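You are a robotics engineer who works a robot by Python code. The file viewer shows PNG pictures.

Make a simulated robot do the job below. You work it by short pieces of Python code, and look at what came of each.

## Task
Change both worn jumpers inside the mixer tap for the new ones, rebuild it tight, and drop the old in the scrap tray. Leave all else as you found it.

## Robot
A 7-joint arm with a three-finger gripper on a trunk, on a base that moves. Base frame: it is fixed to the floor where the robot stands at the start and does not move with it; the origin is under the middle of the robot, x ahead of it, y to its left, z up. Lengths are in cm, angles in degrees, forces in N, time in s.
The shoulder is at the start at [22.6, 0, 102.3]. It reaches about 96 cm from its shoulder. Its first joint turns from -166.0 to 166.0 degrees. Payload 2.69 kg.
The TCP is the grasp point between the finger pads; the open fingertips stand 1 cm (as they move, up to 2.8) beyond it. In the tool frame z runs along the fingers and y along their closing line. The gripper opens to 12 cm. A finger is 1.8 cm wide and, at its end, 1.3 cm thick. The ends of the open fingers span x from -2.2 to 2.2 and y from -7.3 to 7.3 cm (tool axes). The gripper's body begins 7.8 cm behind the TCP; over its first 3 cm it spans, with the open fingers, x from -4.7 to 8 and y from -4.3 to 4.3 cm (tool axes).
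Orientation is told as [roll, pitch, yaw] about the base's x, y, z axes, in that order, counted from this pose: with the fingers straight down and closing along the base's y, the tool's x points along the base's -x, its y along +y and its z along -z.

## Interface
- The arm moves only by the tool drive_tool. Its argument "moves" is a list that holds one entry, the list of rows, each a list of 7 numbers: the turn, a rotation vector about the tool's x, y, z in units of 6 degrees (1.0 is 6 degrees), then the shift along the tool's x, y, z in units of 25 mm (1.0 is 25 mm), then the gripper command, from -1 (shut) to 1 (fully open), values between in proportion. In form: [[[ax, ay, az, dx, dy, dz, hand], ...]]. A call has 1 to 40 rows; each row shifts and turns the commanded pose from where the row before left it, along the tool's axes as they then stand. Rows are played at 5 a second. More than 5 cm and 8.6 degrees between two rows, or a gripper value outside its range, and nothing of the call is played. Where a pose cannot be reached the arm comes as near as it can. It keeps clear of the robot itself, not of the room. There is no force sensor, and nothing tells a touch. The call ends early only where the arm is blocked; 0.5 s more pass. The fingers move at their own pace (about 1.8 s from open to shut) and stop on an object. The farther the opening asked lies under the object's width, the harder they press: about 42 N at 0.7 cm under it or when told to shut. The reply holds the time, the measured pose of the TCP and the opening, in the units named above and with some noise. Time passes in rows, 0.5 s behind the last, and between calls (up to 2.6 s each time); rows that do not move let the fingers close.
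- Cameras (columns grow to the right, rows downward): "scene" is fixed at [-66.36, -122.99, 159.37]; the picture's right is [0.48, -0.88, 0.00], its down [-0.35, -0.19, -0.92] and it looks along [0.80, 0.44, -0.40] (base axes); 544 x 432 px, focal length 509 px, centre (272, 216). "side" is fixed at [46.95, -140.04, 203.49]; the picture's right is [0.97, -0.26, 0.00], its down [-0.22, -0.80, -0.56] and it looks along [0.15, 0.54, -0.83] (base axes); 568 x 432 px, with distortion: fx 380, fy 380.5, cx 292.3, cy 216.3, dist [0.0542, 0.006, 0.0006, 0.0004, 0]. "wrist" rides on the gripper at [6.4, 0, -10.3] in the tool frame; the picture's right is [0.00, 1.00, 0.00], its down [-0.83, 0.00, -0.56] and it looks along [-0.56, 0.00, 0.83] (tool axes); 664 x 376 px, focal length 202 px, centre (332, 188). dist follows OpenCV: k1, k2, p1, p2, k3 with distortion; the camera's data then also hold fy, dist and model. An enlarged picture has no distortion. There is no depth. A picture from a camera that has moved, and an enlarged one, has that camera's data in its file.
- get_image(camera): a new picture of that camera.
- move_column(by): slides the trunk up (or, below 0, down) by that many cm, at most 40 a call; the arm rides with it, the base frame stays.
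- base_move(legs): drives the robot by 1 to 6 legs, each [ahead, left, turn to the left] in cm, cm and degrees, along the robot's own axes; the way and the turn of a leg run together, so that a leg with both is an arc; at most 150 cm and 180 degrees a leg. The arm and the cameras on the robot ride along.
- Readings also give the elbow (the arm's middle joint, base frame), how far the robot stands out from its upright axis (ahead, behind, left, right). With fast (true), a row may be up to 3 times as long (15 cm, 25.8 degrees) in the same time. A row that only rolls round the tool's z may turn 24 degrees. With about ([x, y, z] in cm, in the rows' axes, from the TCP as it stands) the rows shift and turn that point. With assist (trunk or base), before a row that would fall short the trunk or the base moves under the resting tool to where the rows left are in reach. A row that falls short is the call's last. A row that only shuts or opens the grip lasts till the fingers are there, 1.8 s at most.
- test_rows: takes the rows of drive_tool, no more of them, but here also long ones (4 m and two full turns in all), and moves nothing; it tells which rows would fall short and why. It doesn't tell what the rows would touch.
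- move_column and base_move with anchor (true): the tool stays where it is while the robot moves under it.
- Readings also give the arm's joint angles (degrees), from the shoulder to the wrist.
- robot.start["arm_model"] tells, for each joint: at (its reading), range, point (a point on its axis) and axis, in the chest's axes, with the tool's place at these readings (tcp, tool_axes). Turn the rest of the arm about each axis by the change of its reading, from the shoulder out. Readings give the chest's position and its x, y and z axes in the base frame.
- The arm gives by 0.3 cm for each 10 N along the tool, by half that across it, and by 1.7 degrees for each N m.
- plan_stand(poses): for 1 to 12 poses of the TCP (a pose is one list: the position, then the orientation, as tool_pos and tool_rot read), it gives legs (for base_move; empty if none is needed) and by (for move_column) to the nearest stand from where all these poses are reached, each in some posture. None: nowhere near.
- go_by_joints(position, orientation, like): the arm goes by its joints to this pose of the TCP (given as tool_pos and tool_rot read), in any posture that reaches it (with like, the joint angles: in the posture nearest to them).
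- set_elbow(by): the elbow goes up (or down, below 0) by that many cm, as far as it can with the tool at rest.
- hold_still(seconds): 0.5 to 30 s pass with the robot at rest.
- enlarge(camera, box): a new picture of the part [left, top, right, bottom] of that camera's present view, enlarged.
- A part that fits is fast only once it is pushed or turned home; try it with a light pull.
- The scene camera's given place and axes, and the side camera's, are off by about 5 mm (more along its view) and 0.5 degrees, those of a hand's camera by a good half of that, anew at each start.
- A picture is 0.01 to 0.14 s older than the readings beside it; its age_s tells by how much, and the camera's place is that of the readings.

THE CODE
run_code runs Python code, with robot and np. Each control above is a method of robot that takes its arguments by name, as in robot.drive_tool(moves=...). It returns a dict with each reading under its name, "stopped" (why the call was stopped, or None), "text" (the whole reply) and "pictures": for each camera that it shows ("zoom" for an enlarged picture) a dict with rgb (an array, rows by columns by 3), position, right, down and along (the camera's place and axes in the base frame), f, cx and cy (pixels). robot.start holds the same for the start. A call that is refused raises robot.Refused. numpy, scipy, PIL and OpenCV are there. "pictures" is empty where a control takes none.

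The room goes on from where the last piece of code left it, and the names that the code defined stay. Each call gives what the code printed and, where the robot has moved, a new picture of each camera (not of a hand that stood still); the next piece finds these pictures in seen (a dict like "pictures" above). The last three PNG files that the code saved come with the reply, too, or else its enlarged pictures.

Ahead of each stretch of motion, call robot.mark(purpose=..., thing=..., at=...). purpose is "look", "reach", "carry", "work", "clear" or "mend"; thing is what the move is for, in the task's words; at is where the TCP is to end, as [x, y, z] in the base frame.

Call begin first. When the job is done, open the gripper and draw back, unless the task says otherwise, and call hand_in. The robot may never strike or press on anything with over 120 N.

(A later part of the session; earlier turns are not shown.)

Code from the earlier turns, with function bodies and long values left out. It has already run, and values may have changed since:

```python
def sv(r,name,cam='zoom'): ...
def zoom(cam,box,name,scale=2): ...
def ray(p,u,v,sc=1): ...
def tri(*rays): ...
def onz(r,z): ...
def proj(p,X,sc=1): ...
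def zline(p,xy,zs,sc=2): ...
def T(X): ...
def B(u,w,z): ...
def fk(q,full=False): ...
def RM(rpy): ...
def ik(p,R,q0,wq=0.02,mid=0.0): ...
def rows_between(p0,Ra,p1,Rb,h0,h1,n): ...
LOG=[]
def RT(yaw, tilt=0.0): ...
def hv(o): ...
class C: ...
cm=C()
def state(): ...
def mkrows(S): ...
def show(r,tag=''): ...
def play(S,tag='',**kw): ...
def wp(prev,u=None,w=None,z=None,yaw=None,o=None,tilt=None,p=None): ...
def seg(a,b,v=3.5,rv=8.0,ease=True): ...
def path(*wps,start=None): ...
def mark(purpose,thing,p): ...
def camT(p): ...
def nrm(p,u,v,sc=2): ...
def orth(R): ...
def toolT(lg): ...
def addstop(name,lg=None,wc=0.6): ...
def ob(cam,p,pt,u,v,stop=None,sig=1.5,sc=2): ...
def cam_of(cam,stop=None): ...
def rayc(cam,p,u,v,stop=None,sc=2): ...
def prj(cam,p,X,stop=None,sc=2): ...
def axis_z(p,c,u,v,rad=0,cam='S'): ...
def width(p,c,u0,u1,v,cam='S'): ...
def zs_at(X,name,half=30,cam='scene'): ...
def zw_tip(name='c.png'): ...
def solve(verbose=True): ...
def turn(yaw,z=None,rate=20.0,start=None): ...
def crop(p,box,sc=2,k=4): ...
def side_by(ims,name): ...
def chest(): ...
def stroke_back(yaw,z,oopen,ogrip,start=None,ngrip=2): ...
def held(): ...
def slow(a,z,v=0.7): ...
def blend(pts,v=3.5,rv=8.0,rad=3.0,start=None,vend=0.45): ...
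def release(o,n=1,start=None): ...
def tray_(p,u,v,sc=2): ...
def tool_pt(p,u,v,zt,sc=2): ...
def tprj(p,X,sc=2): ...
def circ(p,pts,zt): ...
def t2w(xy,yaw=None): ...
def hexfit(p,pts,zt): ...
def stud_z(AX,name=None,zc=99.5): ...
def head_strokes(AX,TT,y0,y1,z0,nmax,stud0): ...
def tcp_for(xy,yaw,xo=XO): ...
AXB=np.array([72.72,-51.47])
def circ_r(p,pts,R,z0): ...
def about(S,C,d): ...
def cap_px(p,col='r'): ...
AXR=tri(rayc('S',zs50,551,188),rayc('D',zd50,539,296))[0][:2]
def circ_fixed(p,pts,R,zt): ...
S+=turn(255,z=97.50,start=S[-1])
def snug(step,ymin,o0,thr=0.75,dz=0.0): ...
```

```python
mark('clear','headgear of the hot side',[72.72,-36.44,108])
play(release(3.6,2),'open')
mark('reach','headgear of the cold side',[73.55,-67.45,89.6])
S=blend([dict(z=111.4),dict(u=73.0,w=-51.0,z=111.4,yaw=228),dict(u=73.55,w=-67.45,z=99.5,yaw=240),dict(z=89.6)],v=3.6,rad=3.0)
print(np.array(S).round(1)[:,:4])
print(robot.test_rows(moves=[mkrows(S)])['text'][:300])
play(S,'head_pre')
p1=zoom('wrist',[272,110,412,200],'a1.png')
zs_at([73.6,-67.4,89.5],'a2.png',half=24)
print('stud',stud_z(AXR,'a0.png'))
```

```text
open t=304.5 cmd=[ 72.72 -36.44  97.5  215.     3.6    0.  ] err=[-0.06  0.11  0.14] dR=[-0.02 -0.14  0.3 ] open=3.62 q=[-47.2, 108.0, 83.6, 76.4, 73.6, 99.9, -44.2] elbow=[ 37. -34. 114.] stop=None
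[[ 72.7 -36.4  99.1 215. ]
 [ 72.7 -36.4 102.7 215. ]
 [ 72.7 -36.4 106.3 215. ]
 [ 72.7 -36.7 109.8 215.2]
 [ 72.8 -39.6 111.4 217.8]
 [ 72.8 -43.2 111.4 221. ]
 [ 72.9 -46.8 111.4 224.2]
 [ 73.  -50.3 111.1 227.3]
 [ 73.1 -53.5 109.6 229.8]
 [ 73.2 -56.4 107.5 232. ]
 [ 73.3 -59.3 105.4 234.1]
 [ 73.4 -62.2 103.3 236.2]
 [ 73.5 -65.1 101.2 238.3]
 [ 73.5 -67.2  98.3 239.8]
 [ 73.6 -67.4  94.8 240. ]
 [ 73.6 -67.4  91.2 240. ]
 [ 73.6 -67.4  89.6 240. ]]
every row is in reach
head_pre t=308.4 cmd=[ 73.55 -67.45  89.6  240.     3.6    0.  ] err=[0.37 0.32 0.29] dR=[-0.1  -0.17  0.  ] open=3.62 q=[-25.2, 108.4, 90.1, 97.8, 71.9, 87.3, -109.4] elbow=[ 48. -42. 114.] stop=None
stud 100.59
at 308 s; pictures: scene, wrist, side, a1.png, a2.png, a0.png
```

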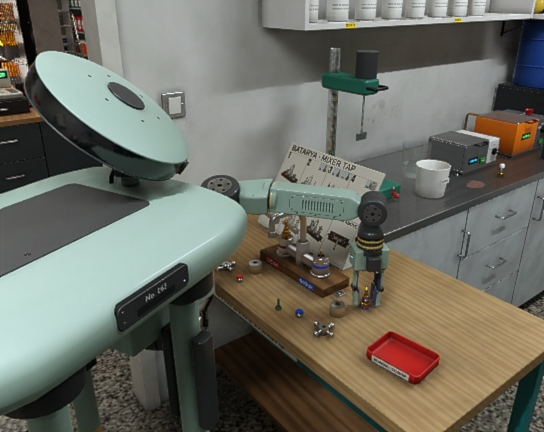

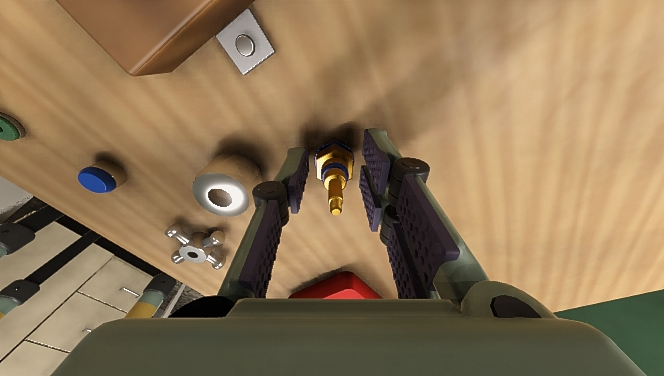

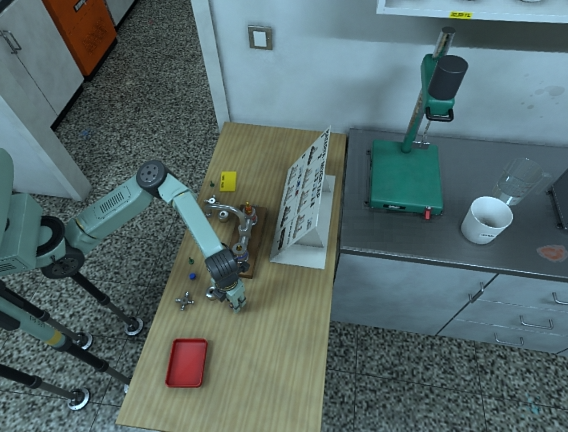

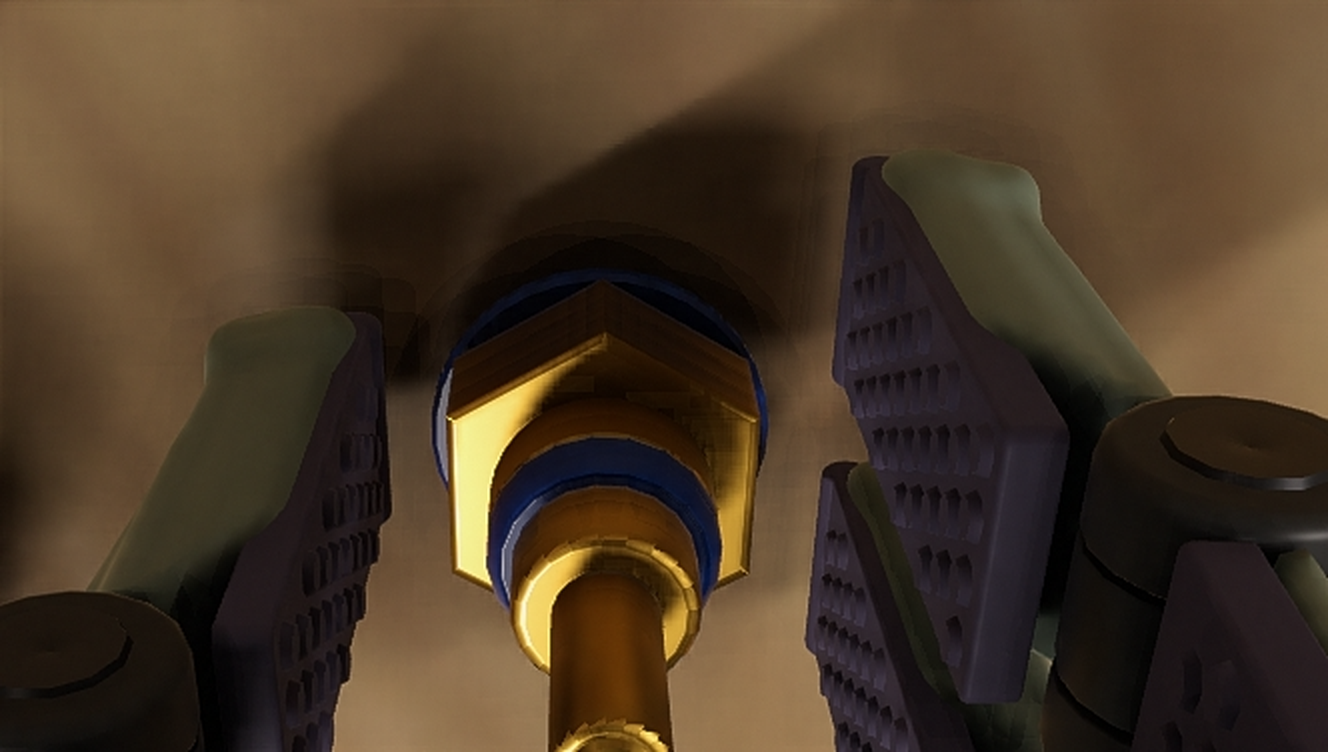

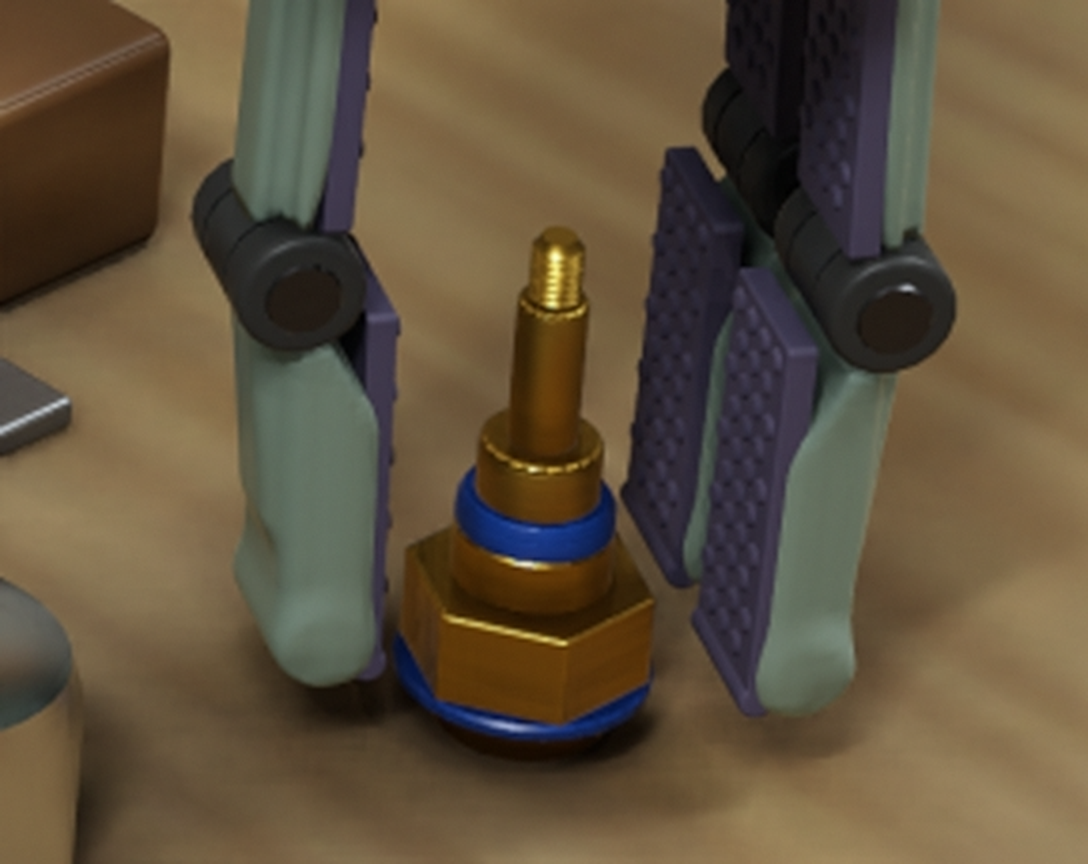

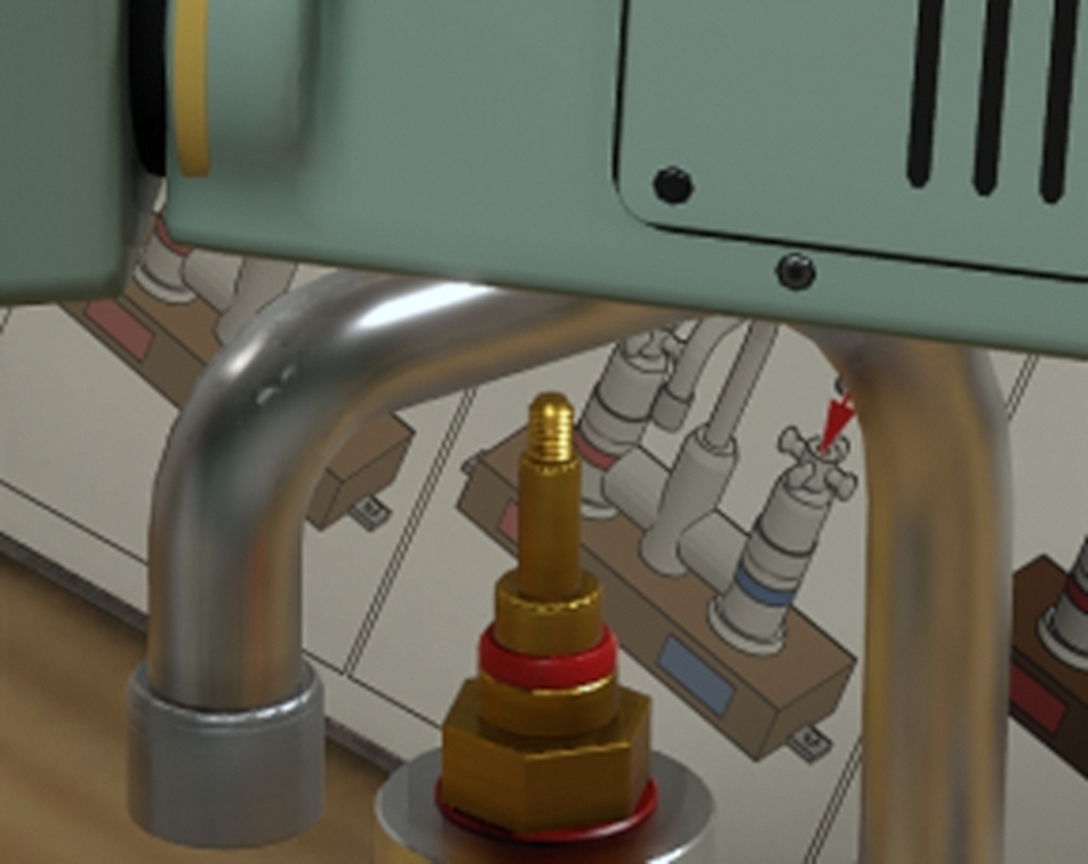

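```python
print(robot.get_image(camera='wrist')['text'][:400])
```

```text
taken
at 308 s; pictures: none, as the robot has not moved
```

```python
pts=[(604,335),(756,421),(748,572),(455,571),(449,418)]
for zt in [1.3,1.45,1.6,1.75]:
    print(zt,hexfit(p1,pts,zt))
ref=[(612,297),(768,386),(452,384)]
for zt in [1.3,1.45,1.6]: print('ref',zt,hexfit(p1,[(611,309),(769,400),(762,548),(456,549),(454,397)],zt))
print(24/2/np.cos(np.pi/6))
```

```text
1.3 (array([-0.17, -0.06]), np.float64(1.352141220725404), np.float64(0.040140451901662114))
1.45 (array([-0.25, -0.06]), np.float64(1.3695590748187088), np.float64(0.0401404519016445))
1.6 (array([-0.33, -0.06]), np.float64(1.3869769289120142), np.float64(0.040140451901670905))
1.75 (array([-0.42, -0.05]), np.float64(1.40439478300532), np.float64(0.04014045190167294))
ref 1.3 (array([ 0.01, -0.  ]), np.float64(1.3712856410668728), np.float64(-0.10859196043706097))
ref 1.45 (array([-0.07,  0.  ]), np.float64(1.3889501075073931), np.float64(-0.10859196043705044))
ref 1.6 (array([-0.15,  0.  ]), np.float64(1.4066145739479132), np.float64(-0.10859196043705312))
13.856406460551018
at 308 s; pictures: none, as the robot has not moved
```

```python
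d=t2w([-0.22,-0.06]);a=wp(state(),u=cm.p[0]+d[0],w=cm.p[1]+d[1],z=89.47)
play([a,wp(a,o=1.0),wp(a,o=1.0)],'grip')
p1=zoom('wrist',[272,110,412,200],'a1.png')
zs_at([73.6,-67.4,89.5],'a2.png',half=24)
```

```text
grip t=309.7 cmd=[ 73.39 -67.61  89.47 240.     1.     0.  ] err=[0.31 0.15 0.19] dR=[-0.1  -0.17  0.  ] open=2.49 q=[-25.1, 108.3, 90.3, 98.2, 72.0, 87.0, -109.8] elbow=[ 48. -42. 113.] stop=None
at 310 s; pictures: scene, wrist, side, a1.png, a2.png
```

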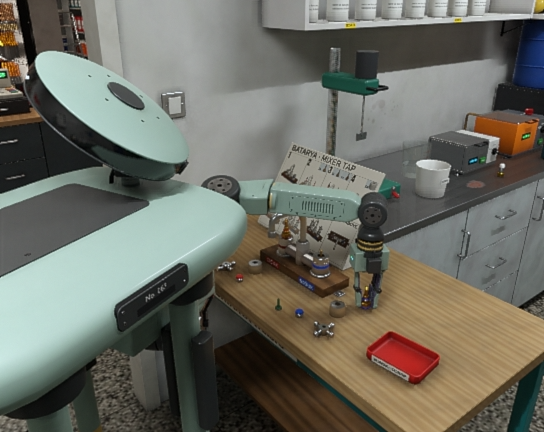

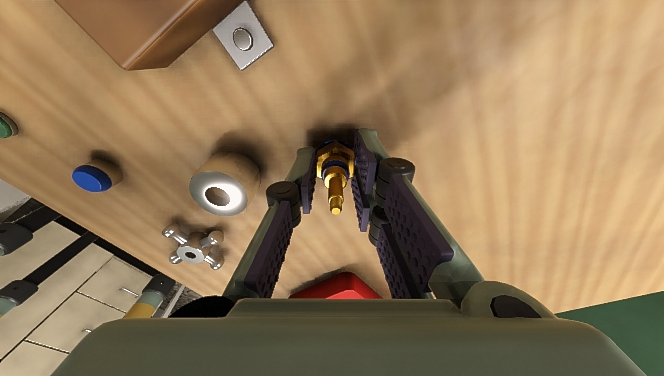

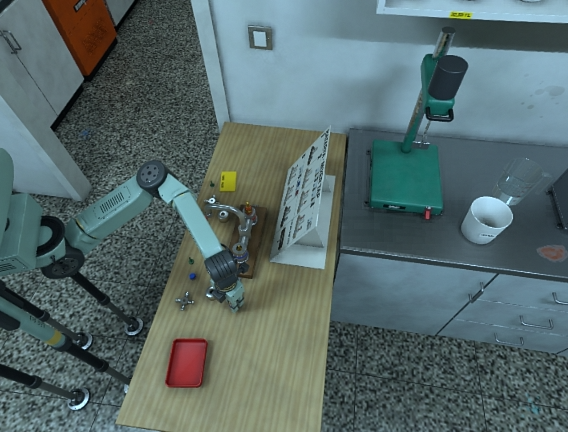

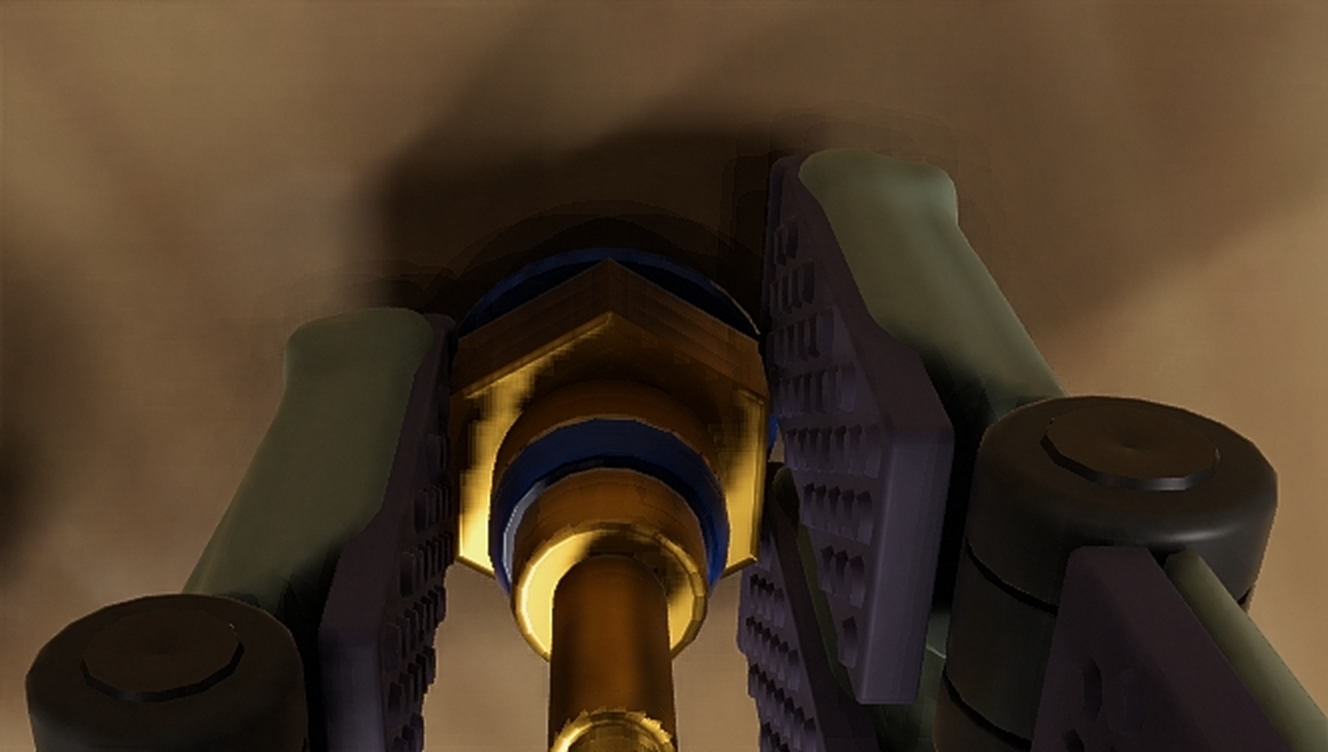

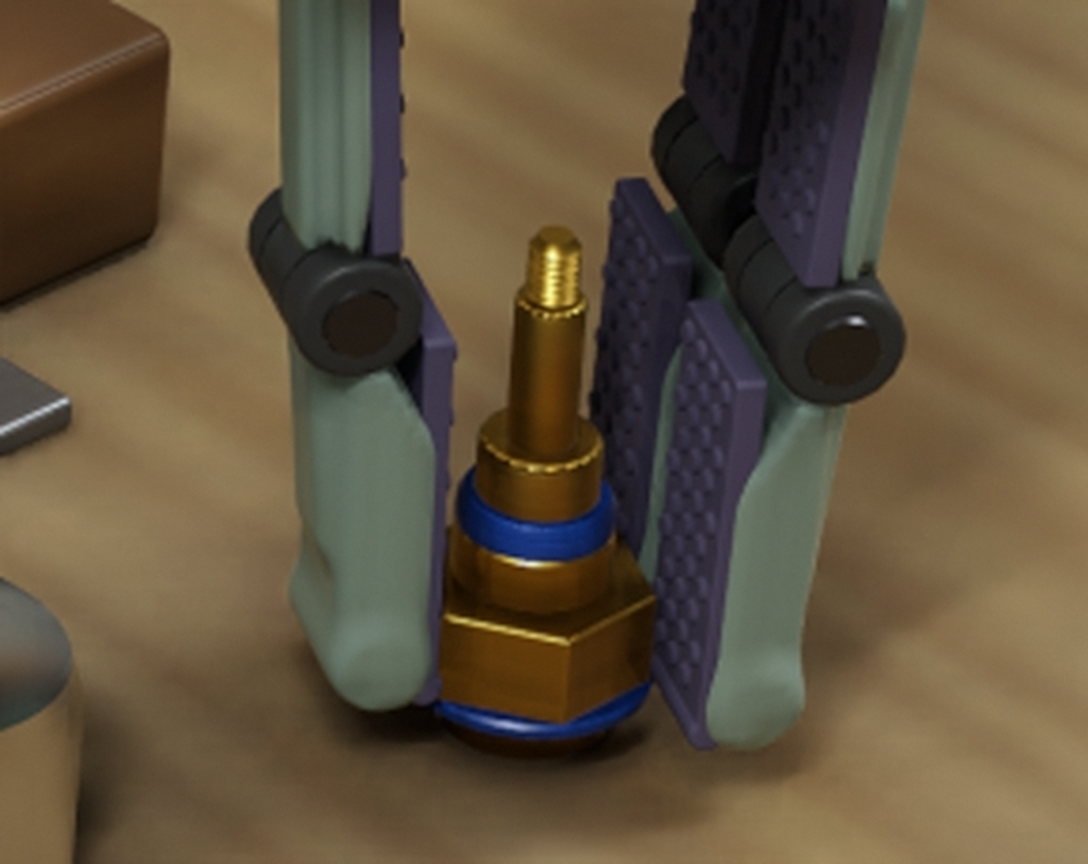

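```python
mark('carry','headgear of the cold side',[72.7,-51.47,97.8])
S=blend([dict(z=101.3),dict(u=72.66,w=-51.5,z=101.3),dict(z=100.2)],v=3.3,rad=3.0)
print(np.array(S).round(1)[:,:4])
play(S,'to_bore')
p1=zoom('wrist',[272,110,412,200],'a1.png')
p2=zs_at([*AXB,97.5],'a2.png',half=24)
p3=zs_at([*AXB,97.5],'a3.png',half=24,cam='side')
```

```text
[[ 73.4 -67.6  90.9 240. ]
 [ 73.4 -67.6  94.  240. ]
 [ 73.4 -67.6  97.1 240. ]
 [ 73.4 -67.2 100.1 240. ]
 [ 73.2 -64.5 101.3 240. ]
 [ 73.1 -61.4 101.3 240. ]
 [ 73.  -58.3 101.3 240. ]
 [ 72.8 -55.2 101.3 240. ]
 [ 72.7 -52.2 101.2 240. ]
 [ 72.7 -51.5 100.2 240. ]]
to_bore t=312.2 cmd=[ 72.66 -51.5  100.2  240.     1.     0.  ] err=[0.23 0.06 0.08] dR=[-0.1  -0.17  0.  ] open=2.49 q=[-40.5, 112.6, 80.8, 88.5, 67.4, 98.9, -88.9] elbow=[ 41. -37. 117.] stop=None
at 312 s; pictures: scene, wrist, side, a1.png, a2.png, a3.png
```

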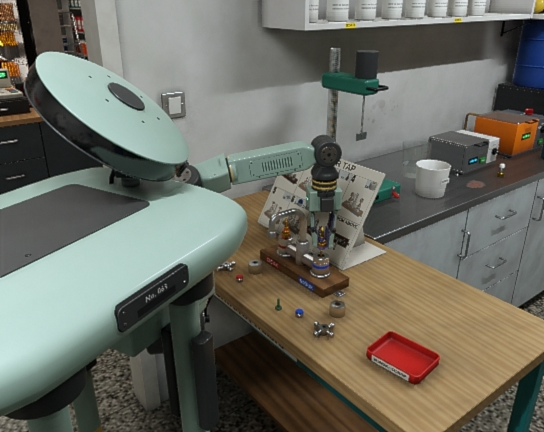

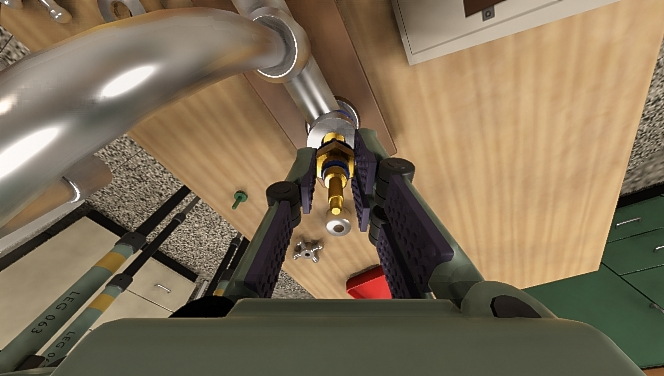

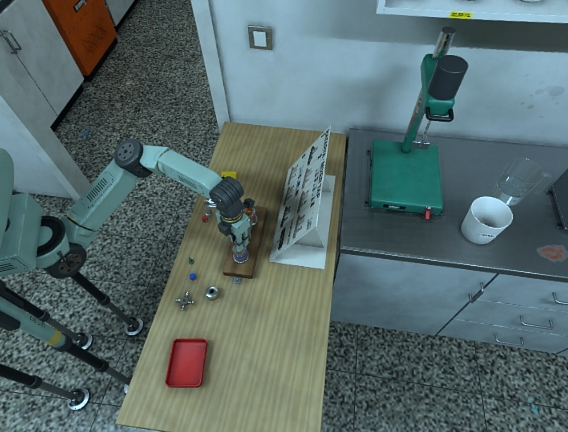

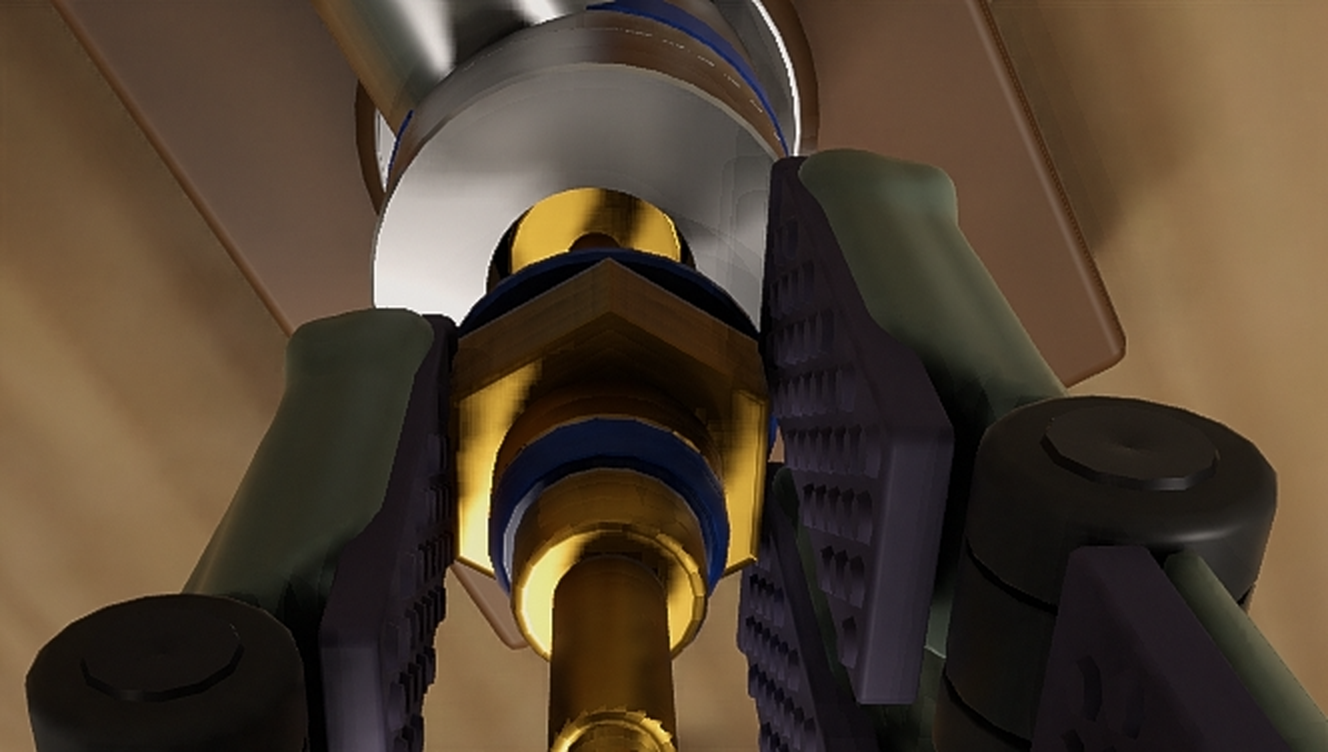

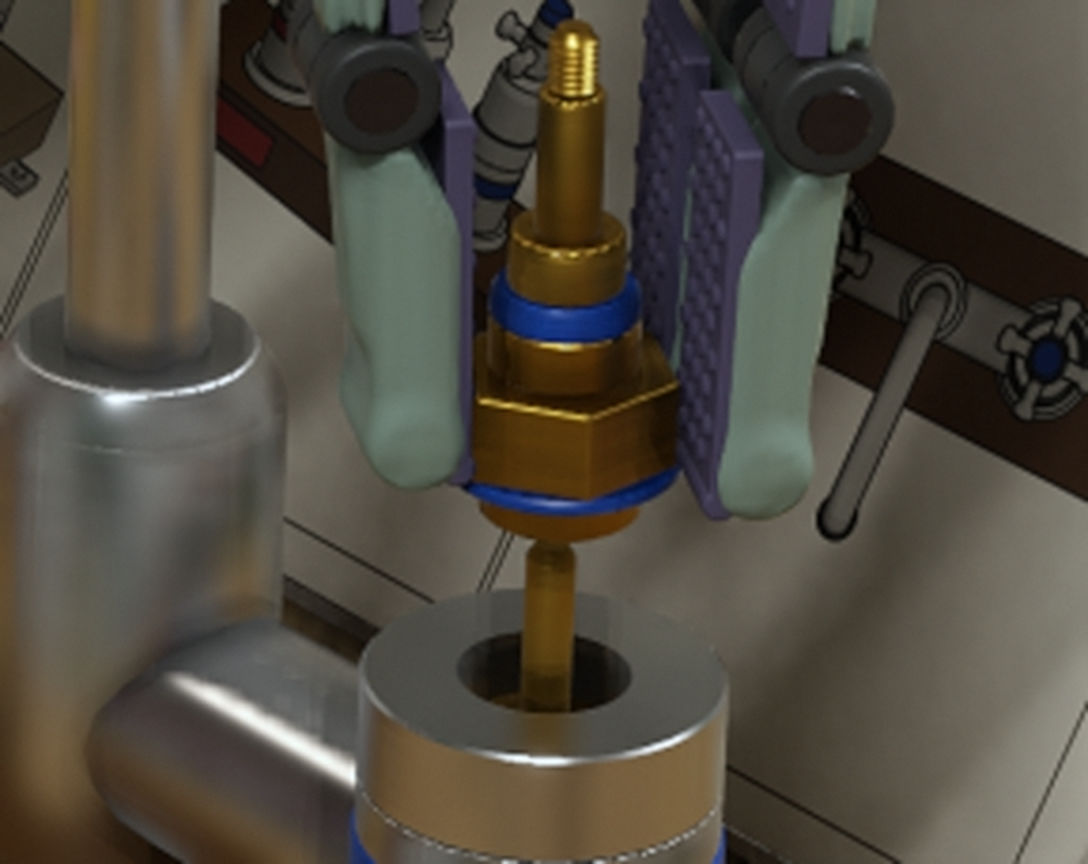

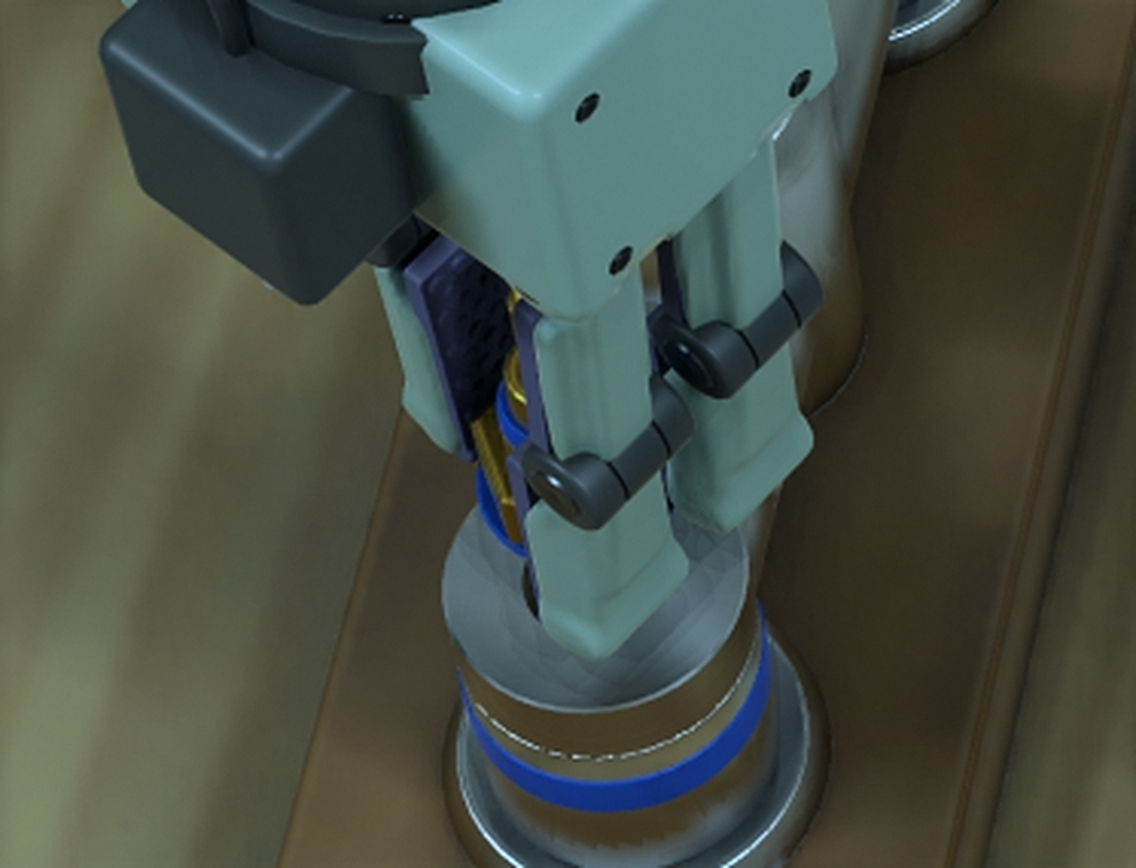

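```python
rim=[(596,63),(374,275),(388,200),(520,75),(680,80),(745,125),(440,122)]
bore=[(594,187),(488,283),(510,225),(668,218),(693,264)]
for zt in (5.3,5.45,5.6): print(zt,circ(p1,rim,zt),circ(p1,bore,zt))
print('hex',hexfit(p1,[(609,312),(767,401),(759,556),(459,557),(453,399)],1.45))
print('scene spigot',width(p2,AXB,478,641,508),'stem',width(p2,AXB,525,576,575),'bore',width(p2,AXB,457,632,672),'body',width(p2,AXB,359,730,680),'spindle',width(p2,AXB,539,605,130))
o,d=rayc('S',p2,544,600);print(d[:2]/np.linalg.norm(d[:2]))
```

```text
5.3 (array([ 0.02, -0.13]), np.float64(2.1015230139130097)) (array([-0.03, -0.12]), np.float64(1.011010757278639))
5.45 (array([-0.04, -0.12]), np.float64(2.1216725636437026)) (array([-0.09, -0.11]), np.float64(1.020704399174152))
5.6 (array([-0.1 , -0.12]), np.float64(2.141822113374395)) (array([-0.15, -0.11]), np.float64(1.0303980410696645))
hex (array([-0.1, -0. ]), np.float64(1.3934850070519802), np.float64(-0.3563195856331317))
scene spigot (np.float64(1.91), np.float64(0.1)) stem (np.float64(0.6), np.float64(0.03)) bore (np.float64(2.06), np.float64(0.0)) body (np.float64(4.37), np.float64(0.01)) spindle (np.float64(0.76), np.float64(0.06))
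[0.69 0.72]
at 312 s; pictures: none, as the robot has not moved
```

```python
d=t2w([0.02,-0.10]);print(d)
a=wp(state(),u=cm.p[0]+d[0],w=cm.p[1]+d[1],z=100.1)
play([a]+slow(a,99.1,v=0.5),'enter');chest()
p1=zoom('wrist',[272,110,412,200],'a1.png')
p2=zs_at([*AXB,97.5],'a2.png',half=24)
```

```text
[-0.08  0.07]
enter t=313.0 cmd=[ 72.58 -51.43  99.1  240.     1.     0.  ] err=[0.17 0.08 0.06] dR=[-0.01 -0.22 -0.  ] open=2.49 q=[-40.9, 111.9, 81.4, 89.7, 68.0, 97.9, -89.3] elbow=[ 40. -37. 116.] stop=None
  chest [-15.37, -68.53, 102.55] [0.0002, 0.0, 1.0] fk [ 72.79 -51.42  99.3 ]
at 313 s; pictures: scene, wrist, side, a1.png, a2.png
```

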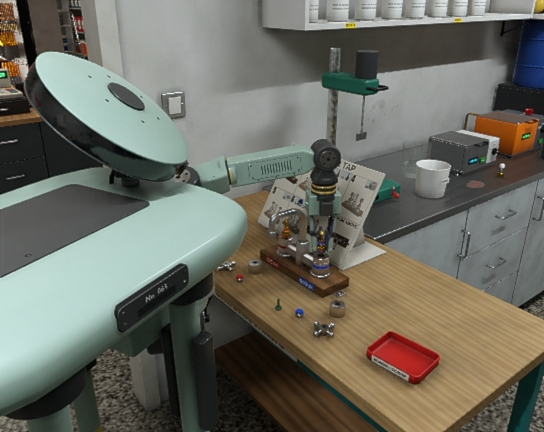

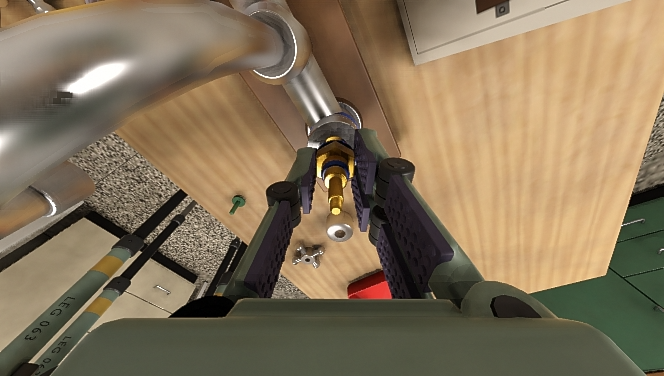

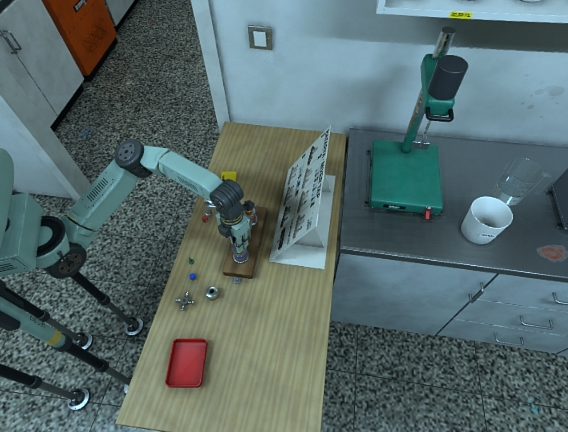

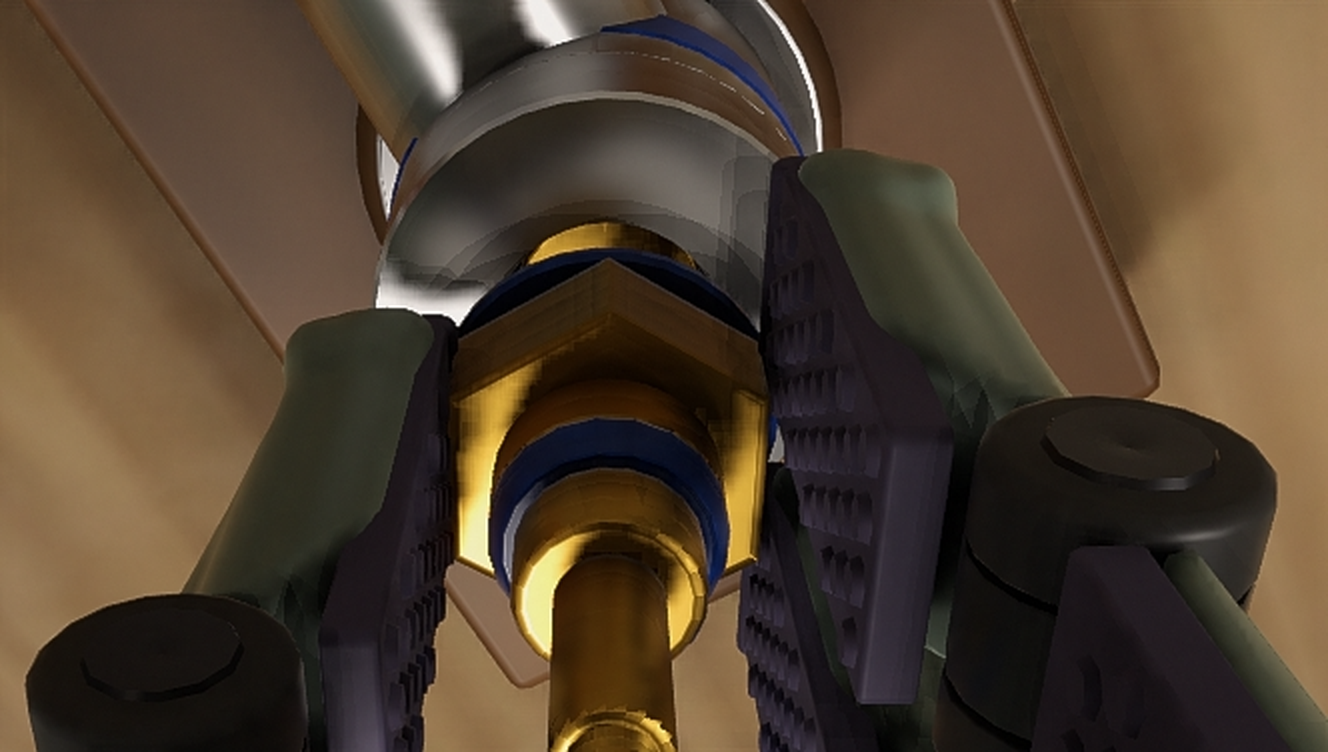

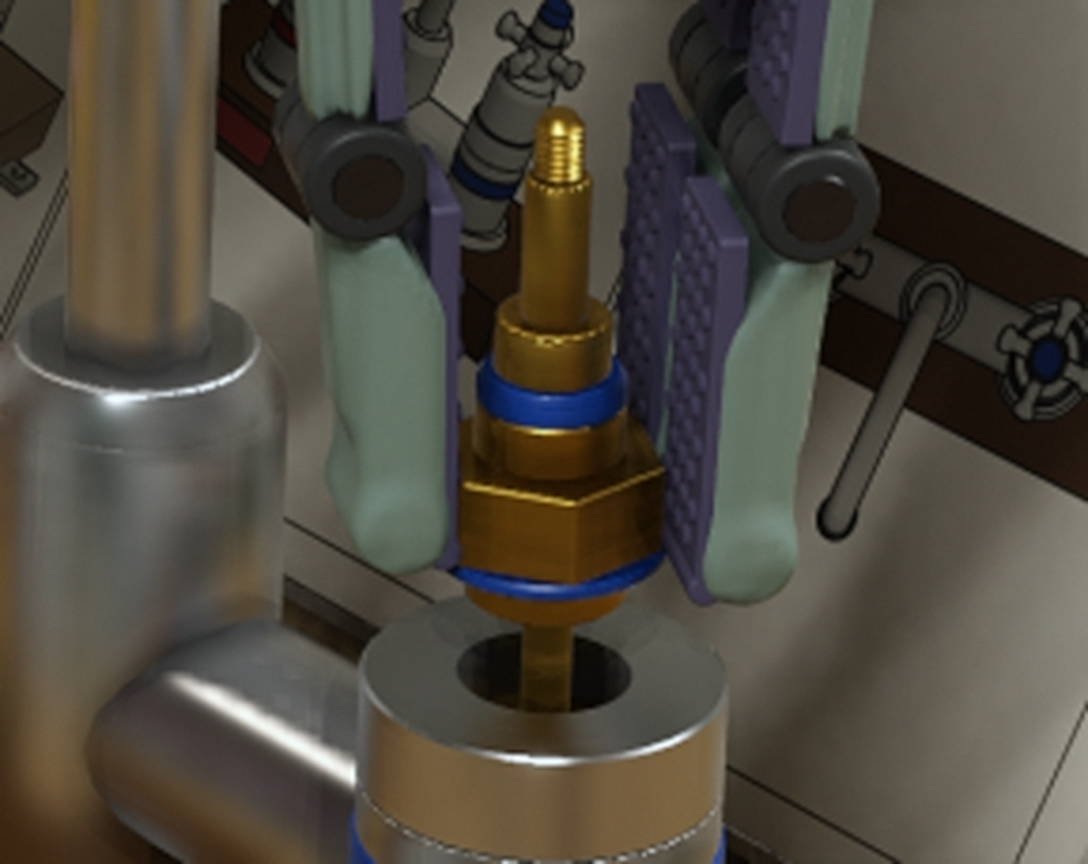

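```python
a=wp(state(),u=72.60,w=-51.46)
play(slow(a,97.72,v=0.5),'down');chest()
print('stud',stud_z(AXB,'a0.png'))
p2=zs_at([*AXB,97.5],'a2.png',half=24)
```

```text
down t=313.8 cmd=[ 72.6  -51.46  97.72 240.     1.     0.  ] err=[0.26 0.03 0.3 ] dR=[ 0.4  -0.11  0.  ] open=2.49 q=[-40.8, 111.3, 82.3, 90.7, 68.9, 97.0, -89.8] elbow=[ 40. -37. 116.] stop=None
  chest [-15.38, -68.54, 102.56] [-0.0001, -0.0001, 1.0] fk [ 72.85 -51.53  98.17]
stud 101.14
at 314 s; pictures: scene, wrist, side, a0.png, a2.png
```

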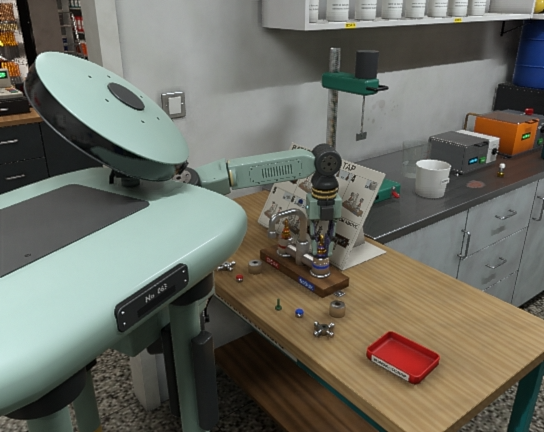

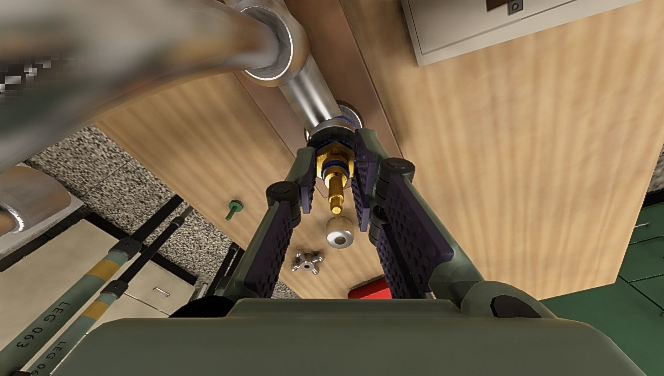

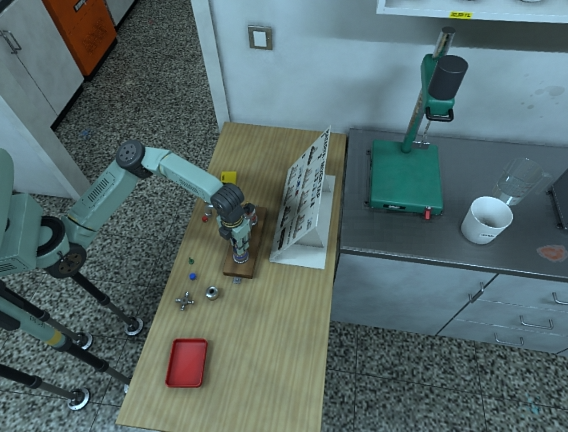

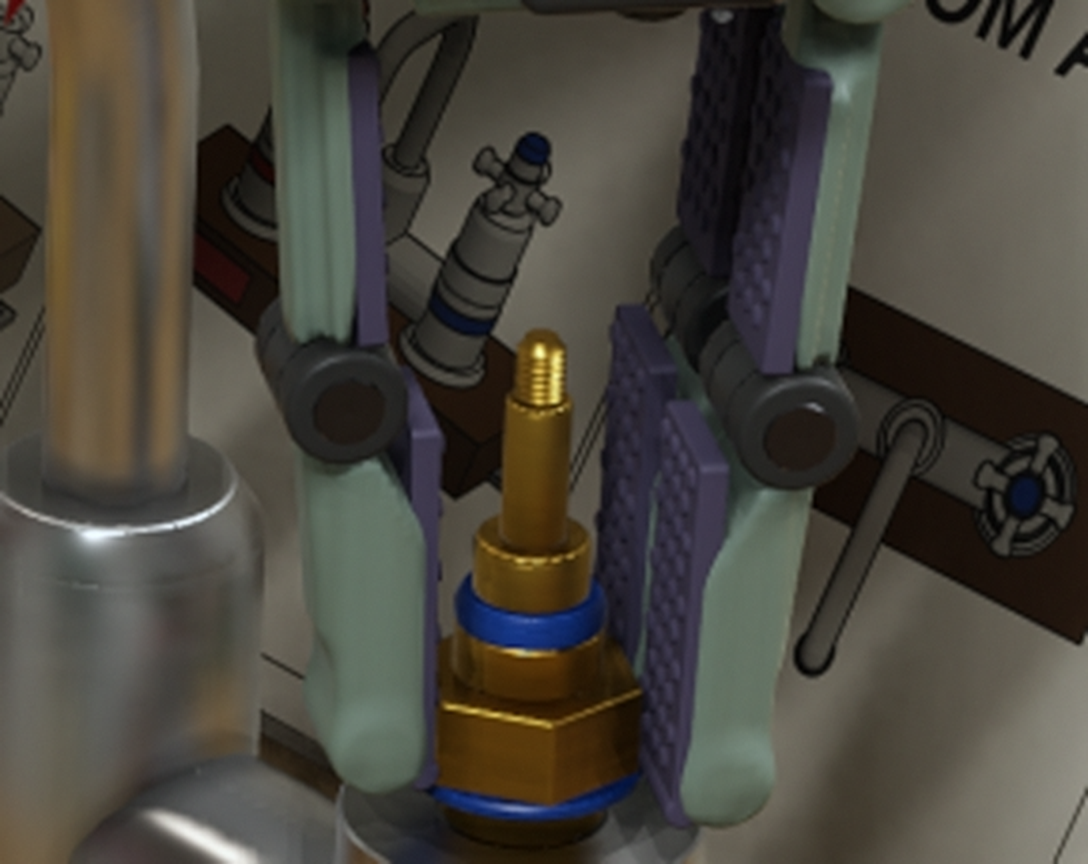

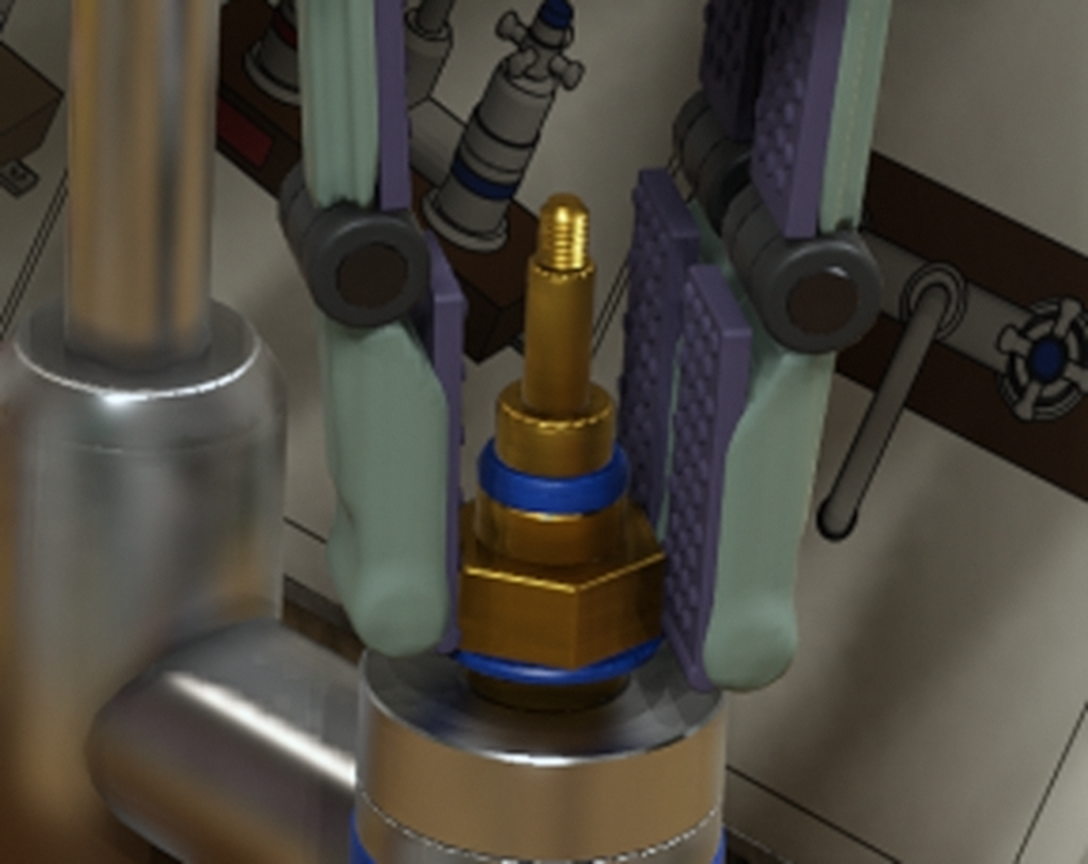

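```python
mark('work','headgear of the cold side: screw in',[72.66,-51.46,97.5])
play(turn(0,z=97.62),'screw');chest()
a=wp(state(),u=72.66,w=-51.46)
play(stroke_back(240,97.9,3.5,1.0,start=a),'regrip')
print('stud',stud_z(AXB,'a0.png'))
p1=zoom('wrist',[272,110,412,200],'a1.png')
```

```text
screw t=316.8 cmd=[ 72.6  -51.46  97.62   0.     1.     0.  ] err=[0.13 0.08 0.28] dR=[0.  0.  0.5] open=2.49 q=[-39.4, 103.5, 75.2, 90.8, 75.9, 104.1, 147.4] elbow=[ 42. -36. 112.] stop=None
  chest [-15.36, -68.38, 102.48] [-0.0005, 0.0001, 1.0] fk [ 72.77 -51.4   97.91]
regrip t=321.2 cmd=[ 72.66 -51.46  97.9  240.     1.     0.  ] err=[-0.01 -0.04  0.12] dR=[ 0.04 -0.14  0.5 ] open=2.49 q=[-41.2, 112.9, 83.8, 90.7, 67.0, 95.4, -89.6] elbow=[ 40. -37. 117.] stop=None
stud 101.01
at 321 s; pictures: scene, wrist, side, a0.png, a1.png
```

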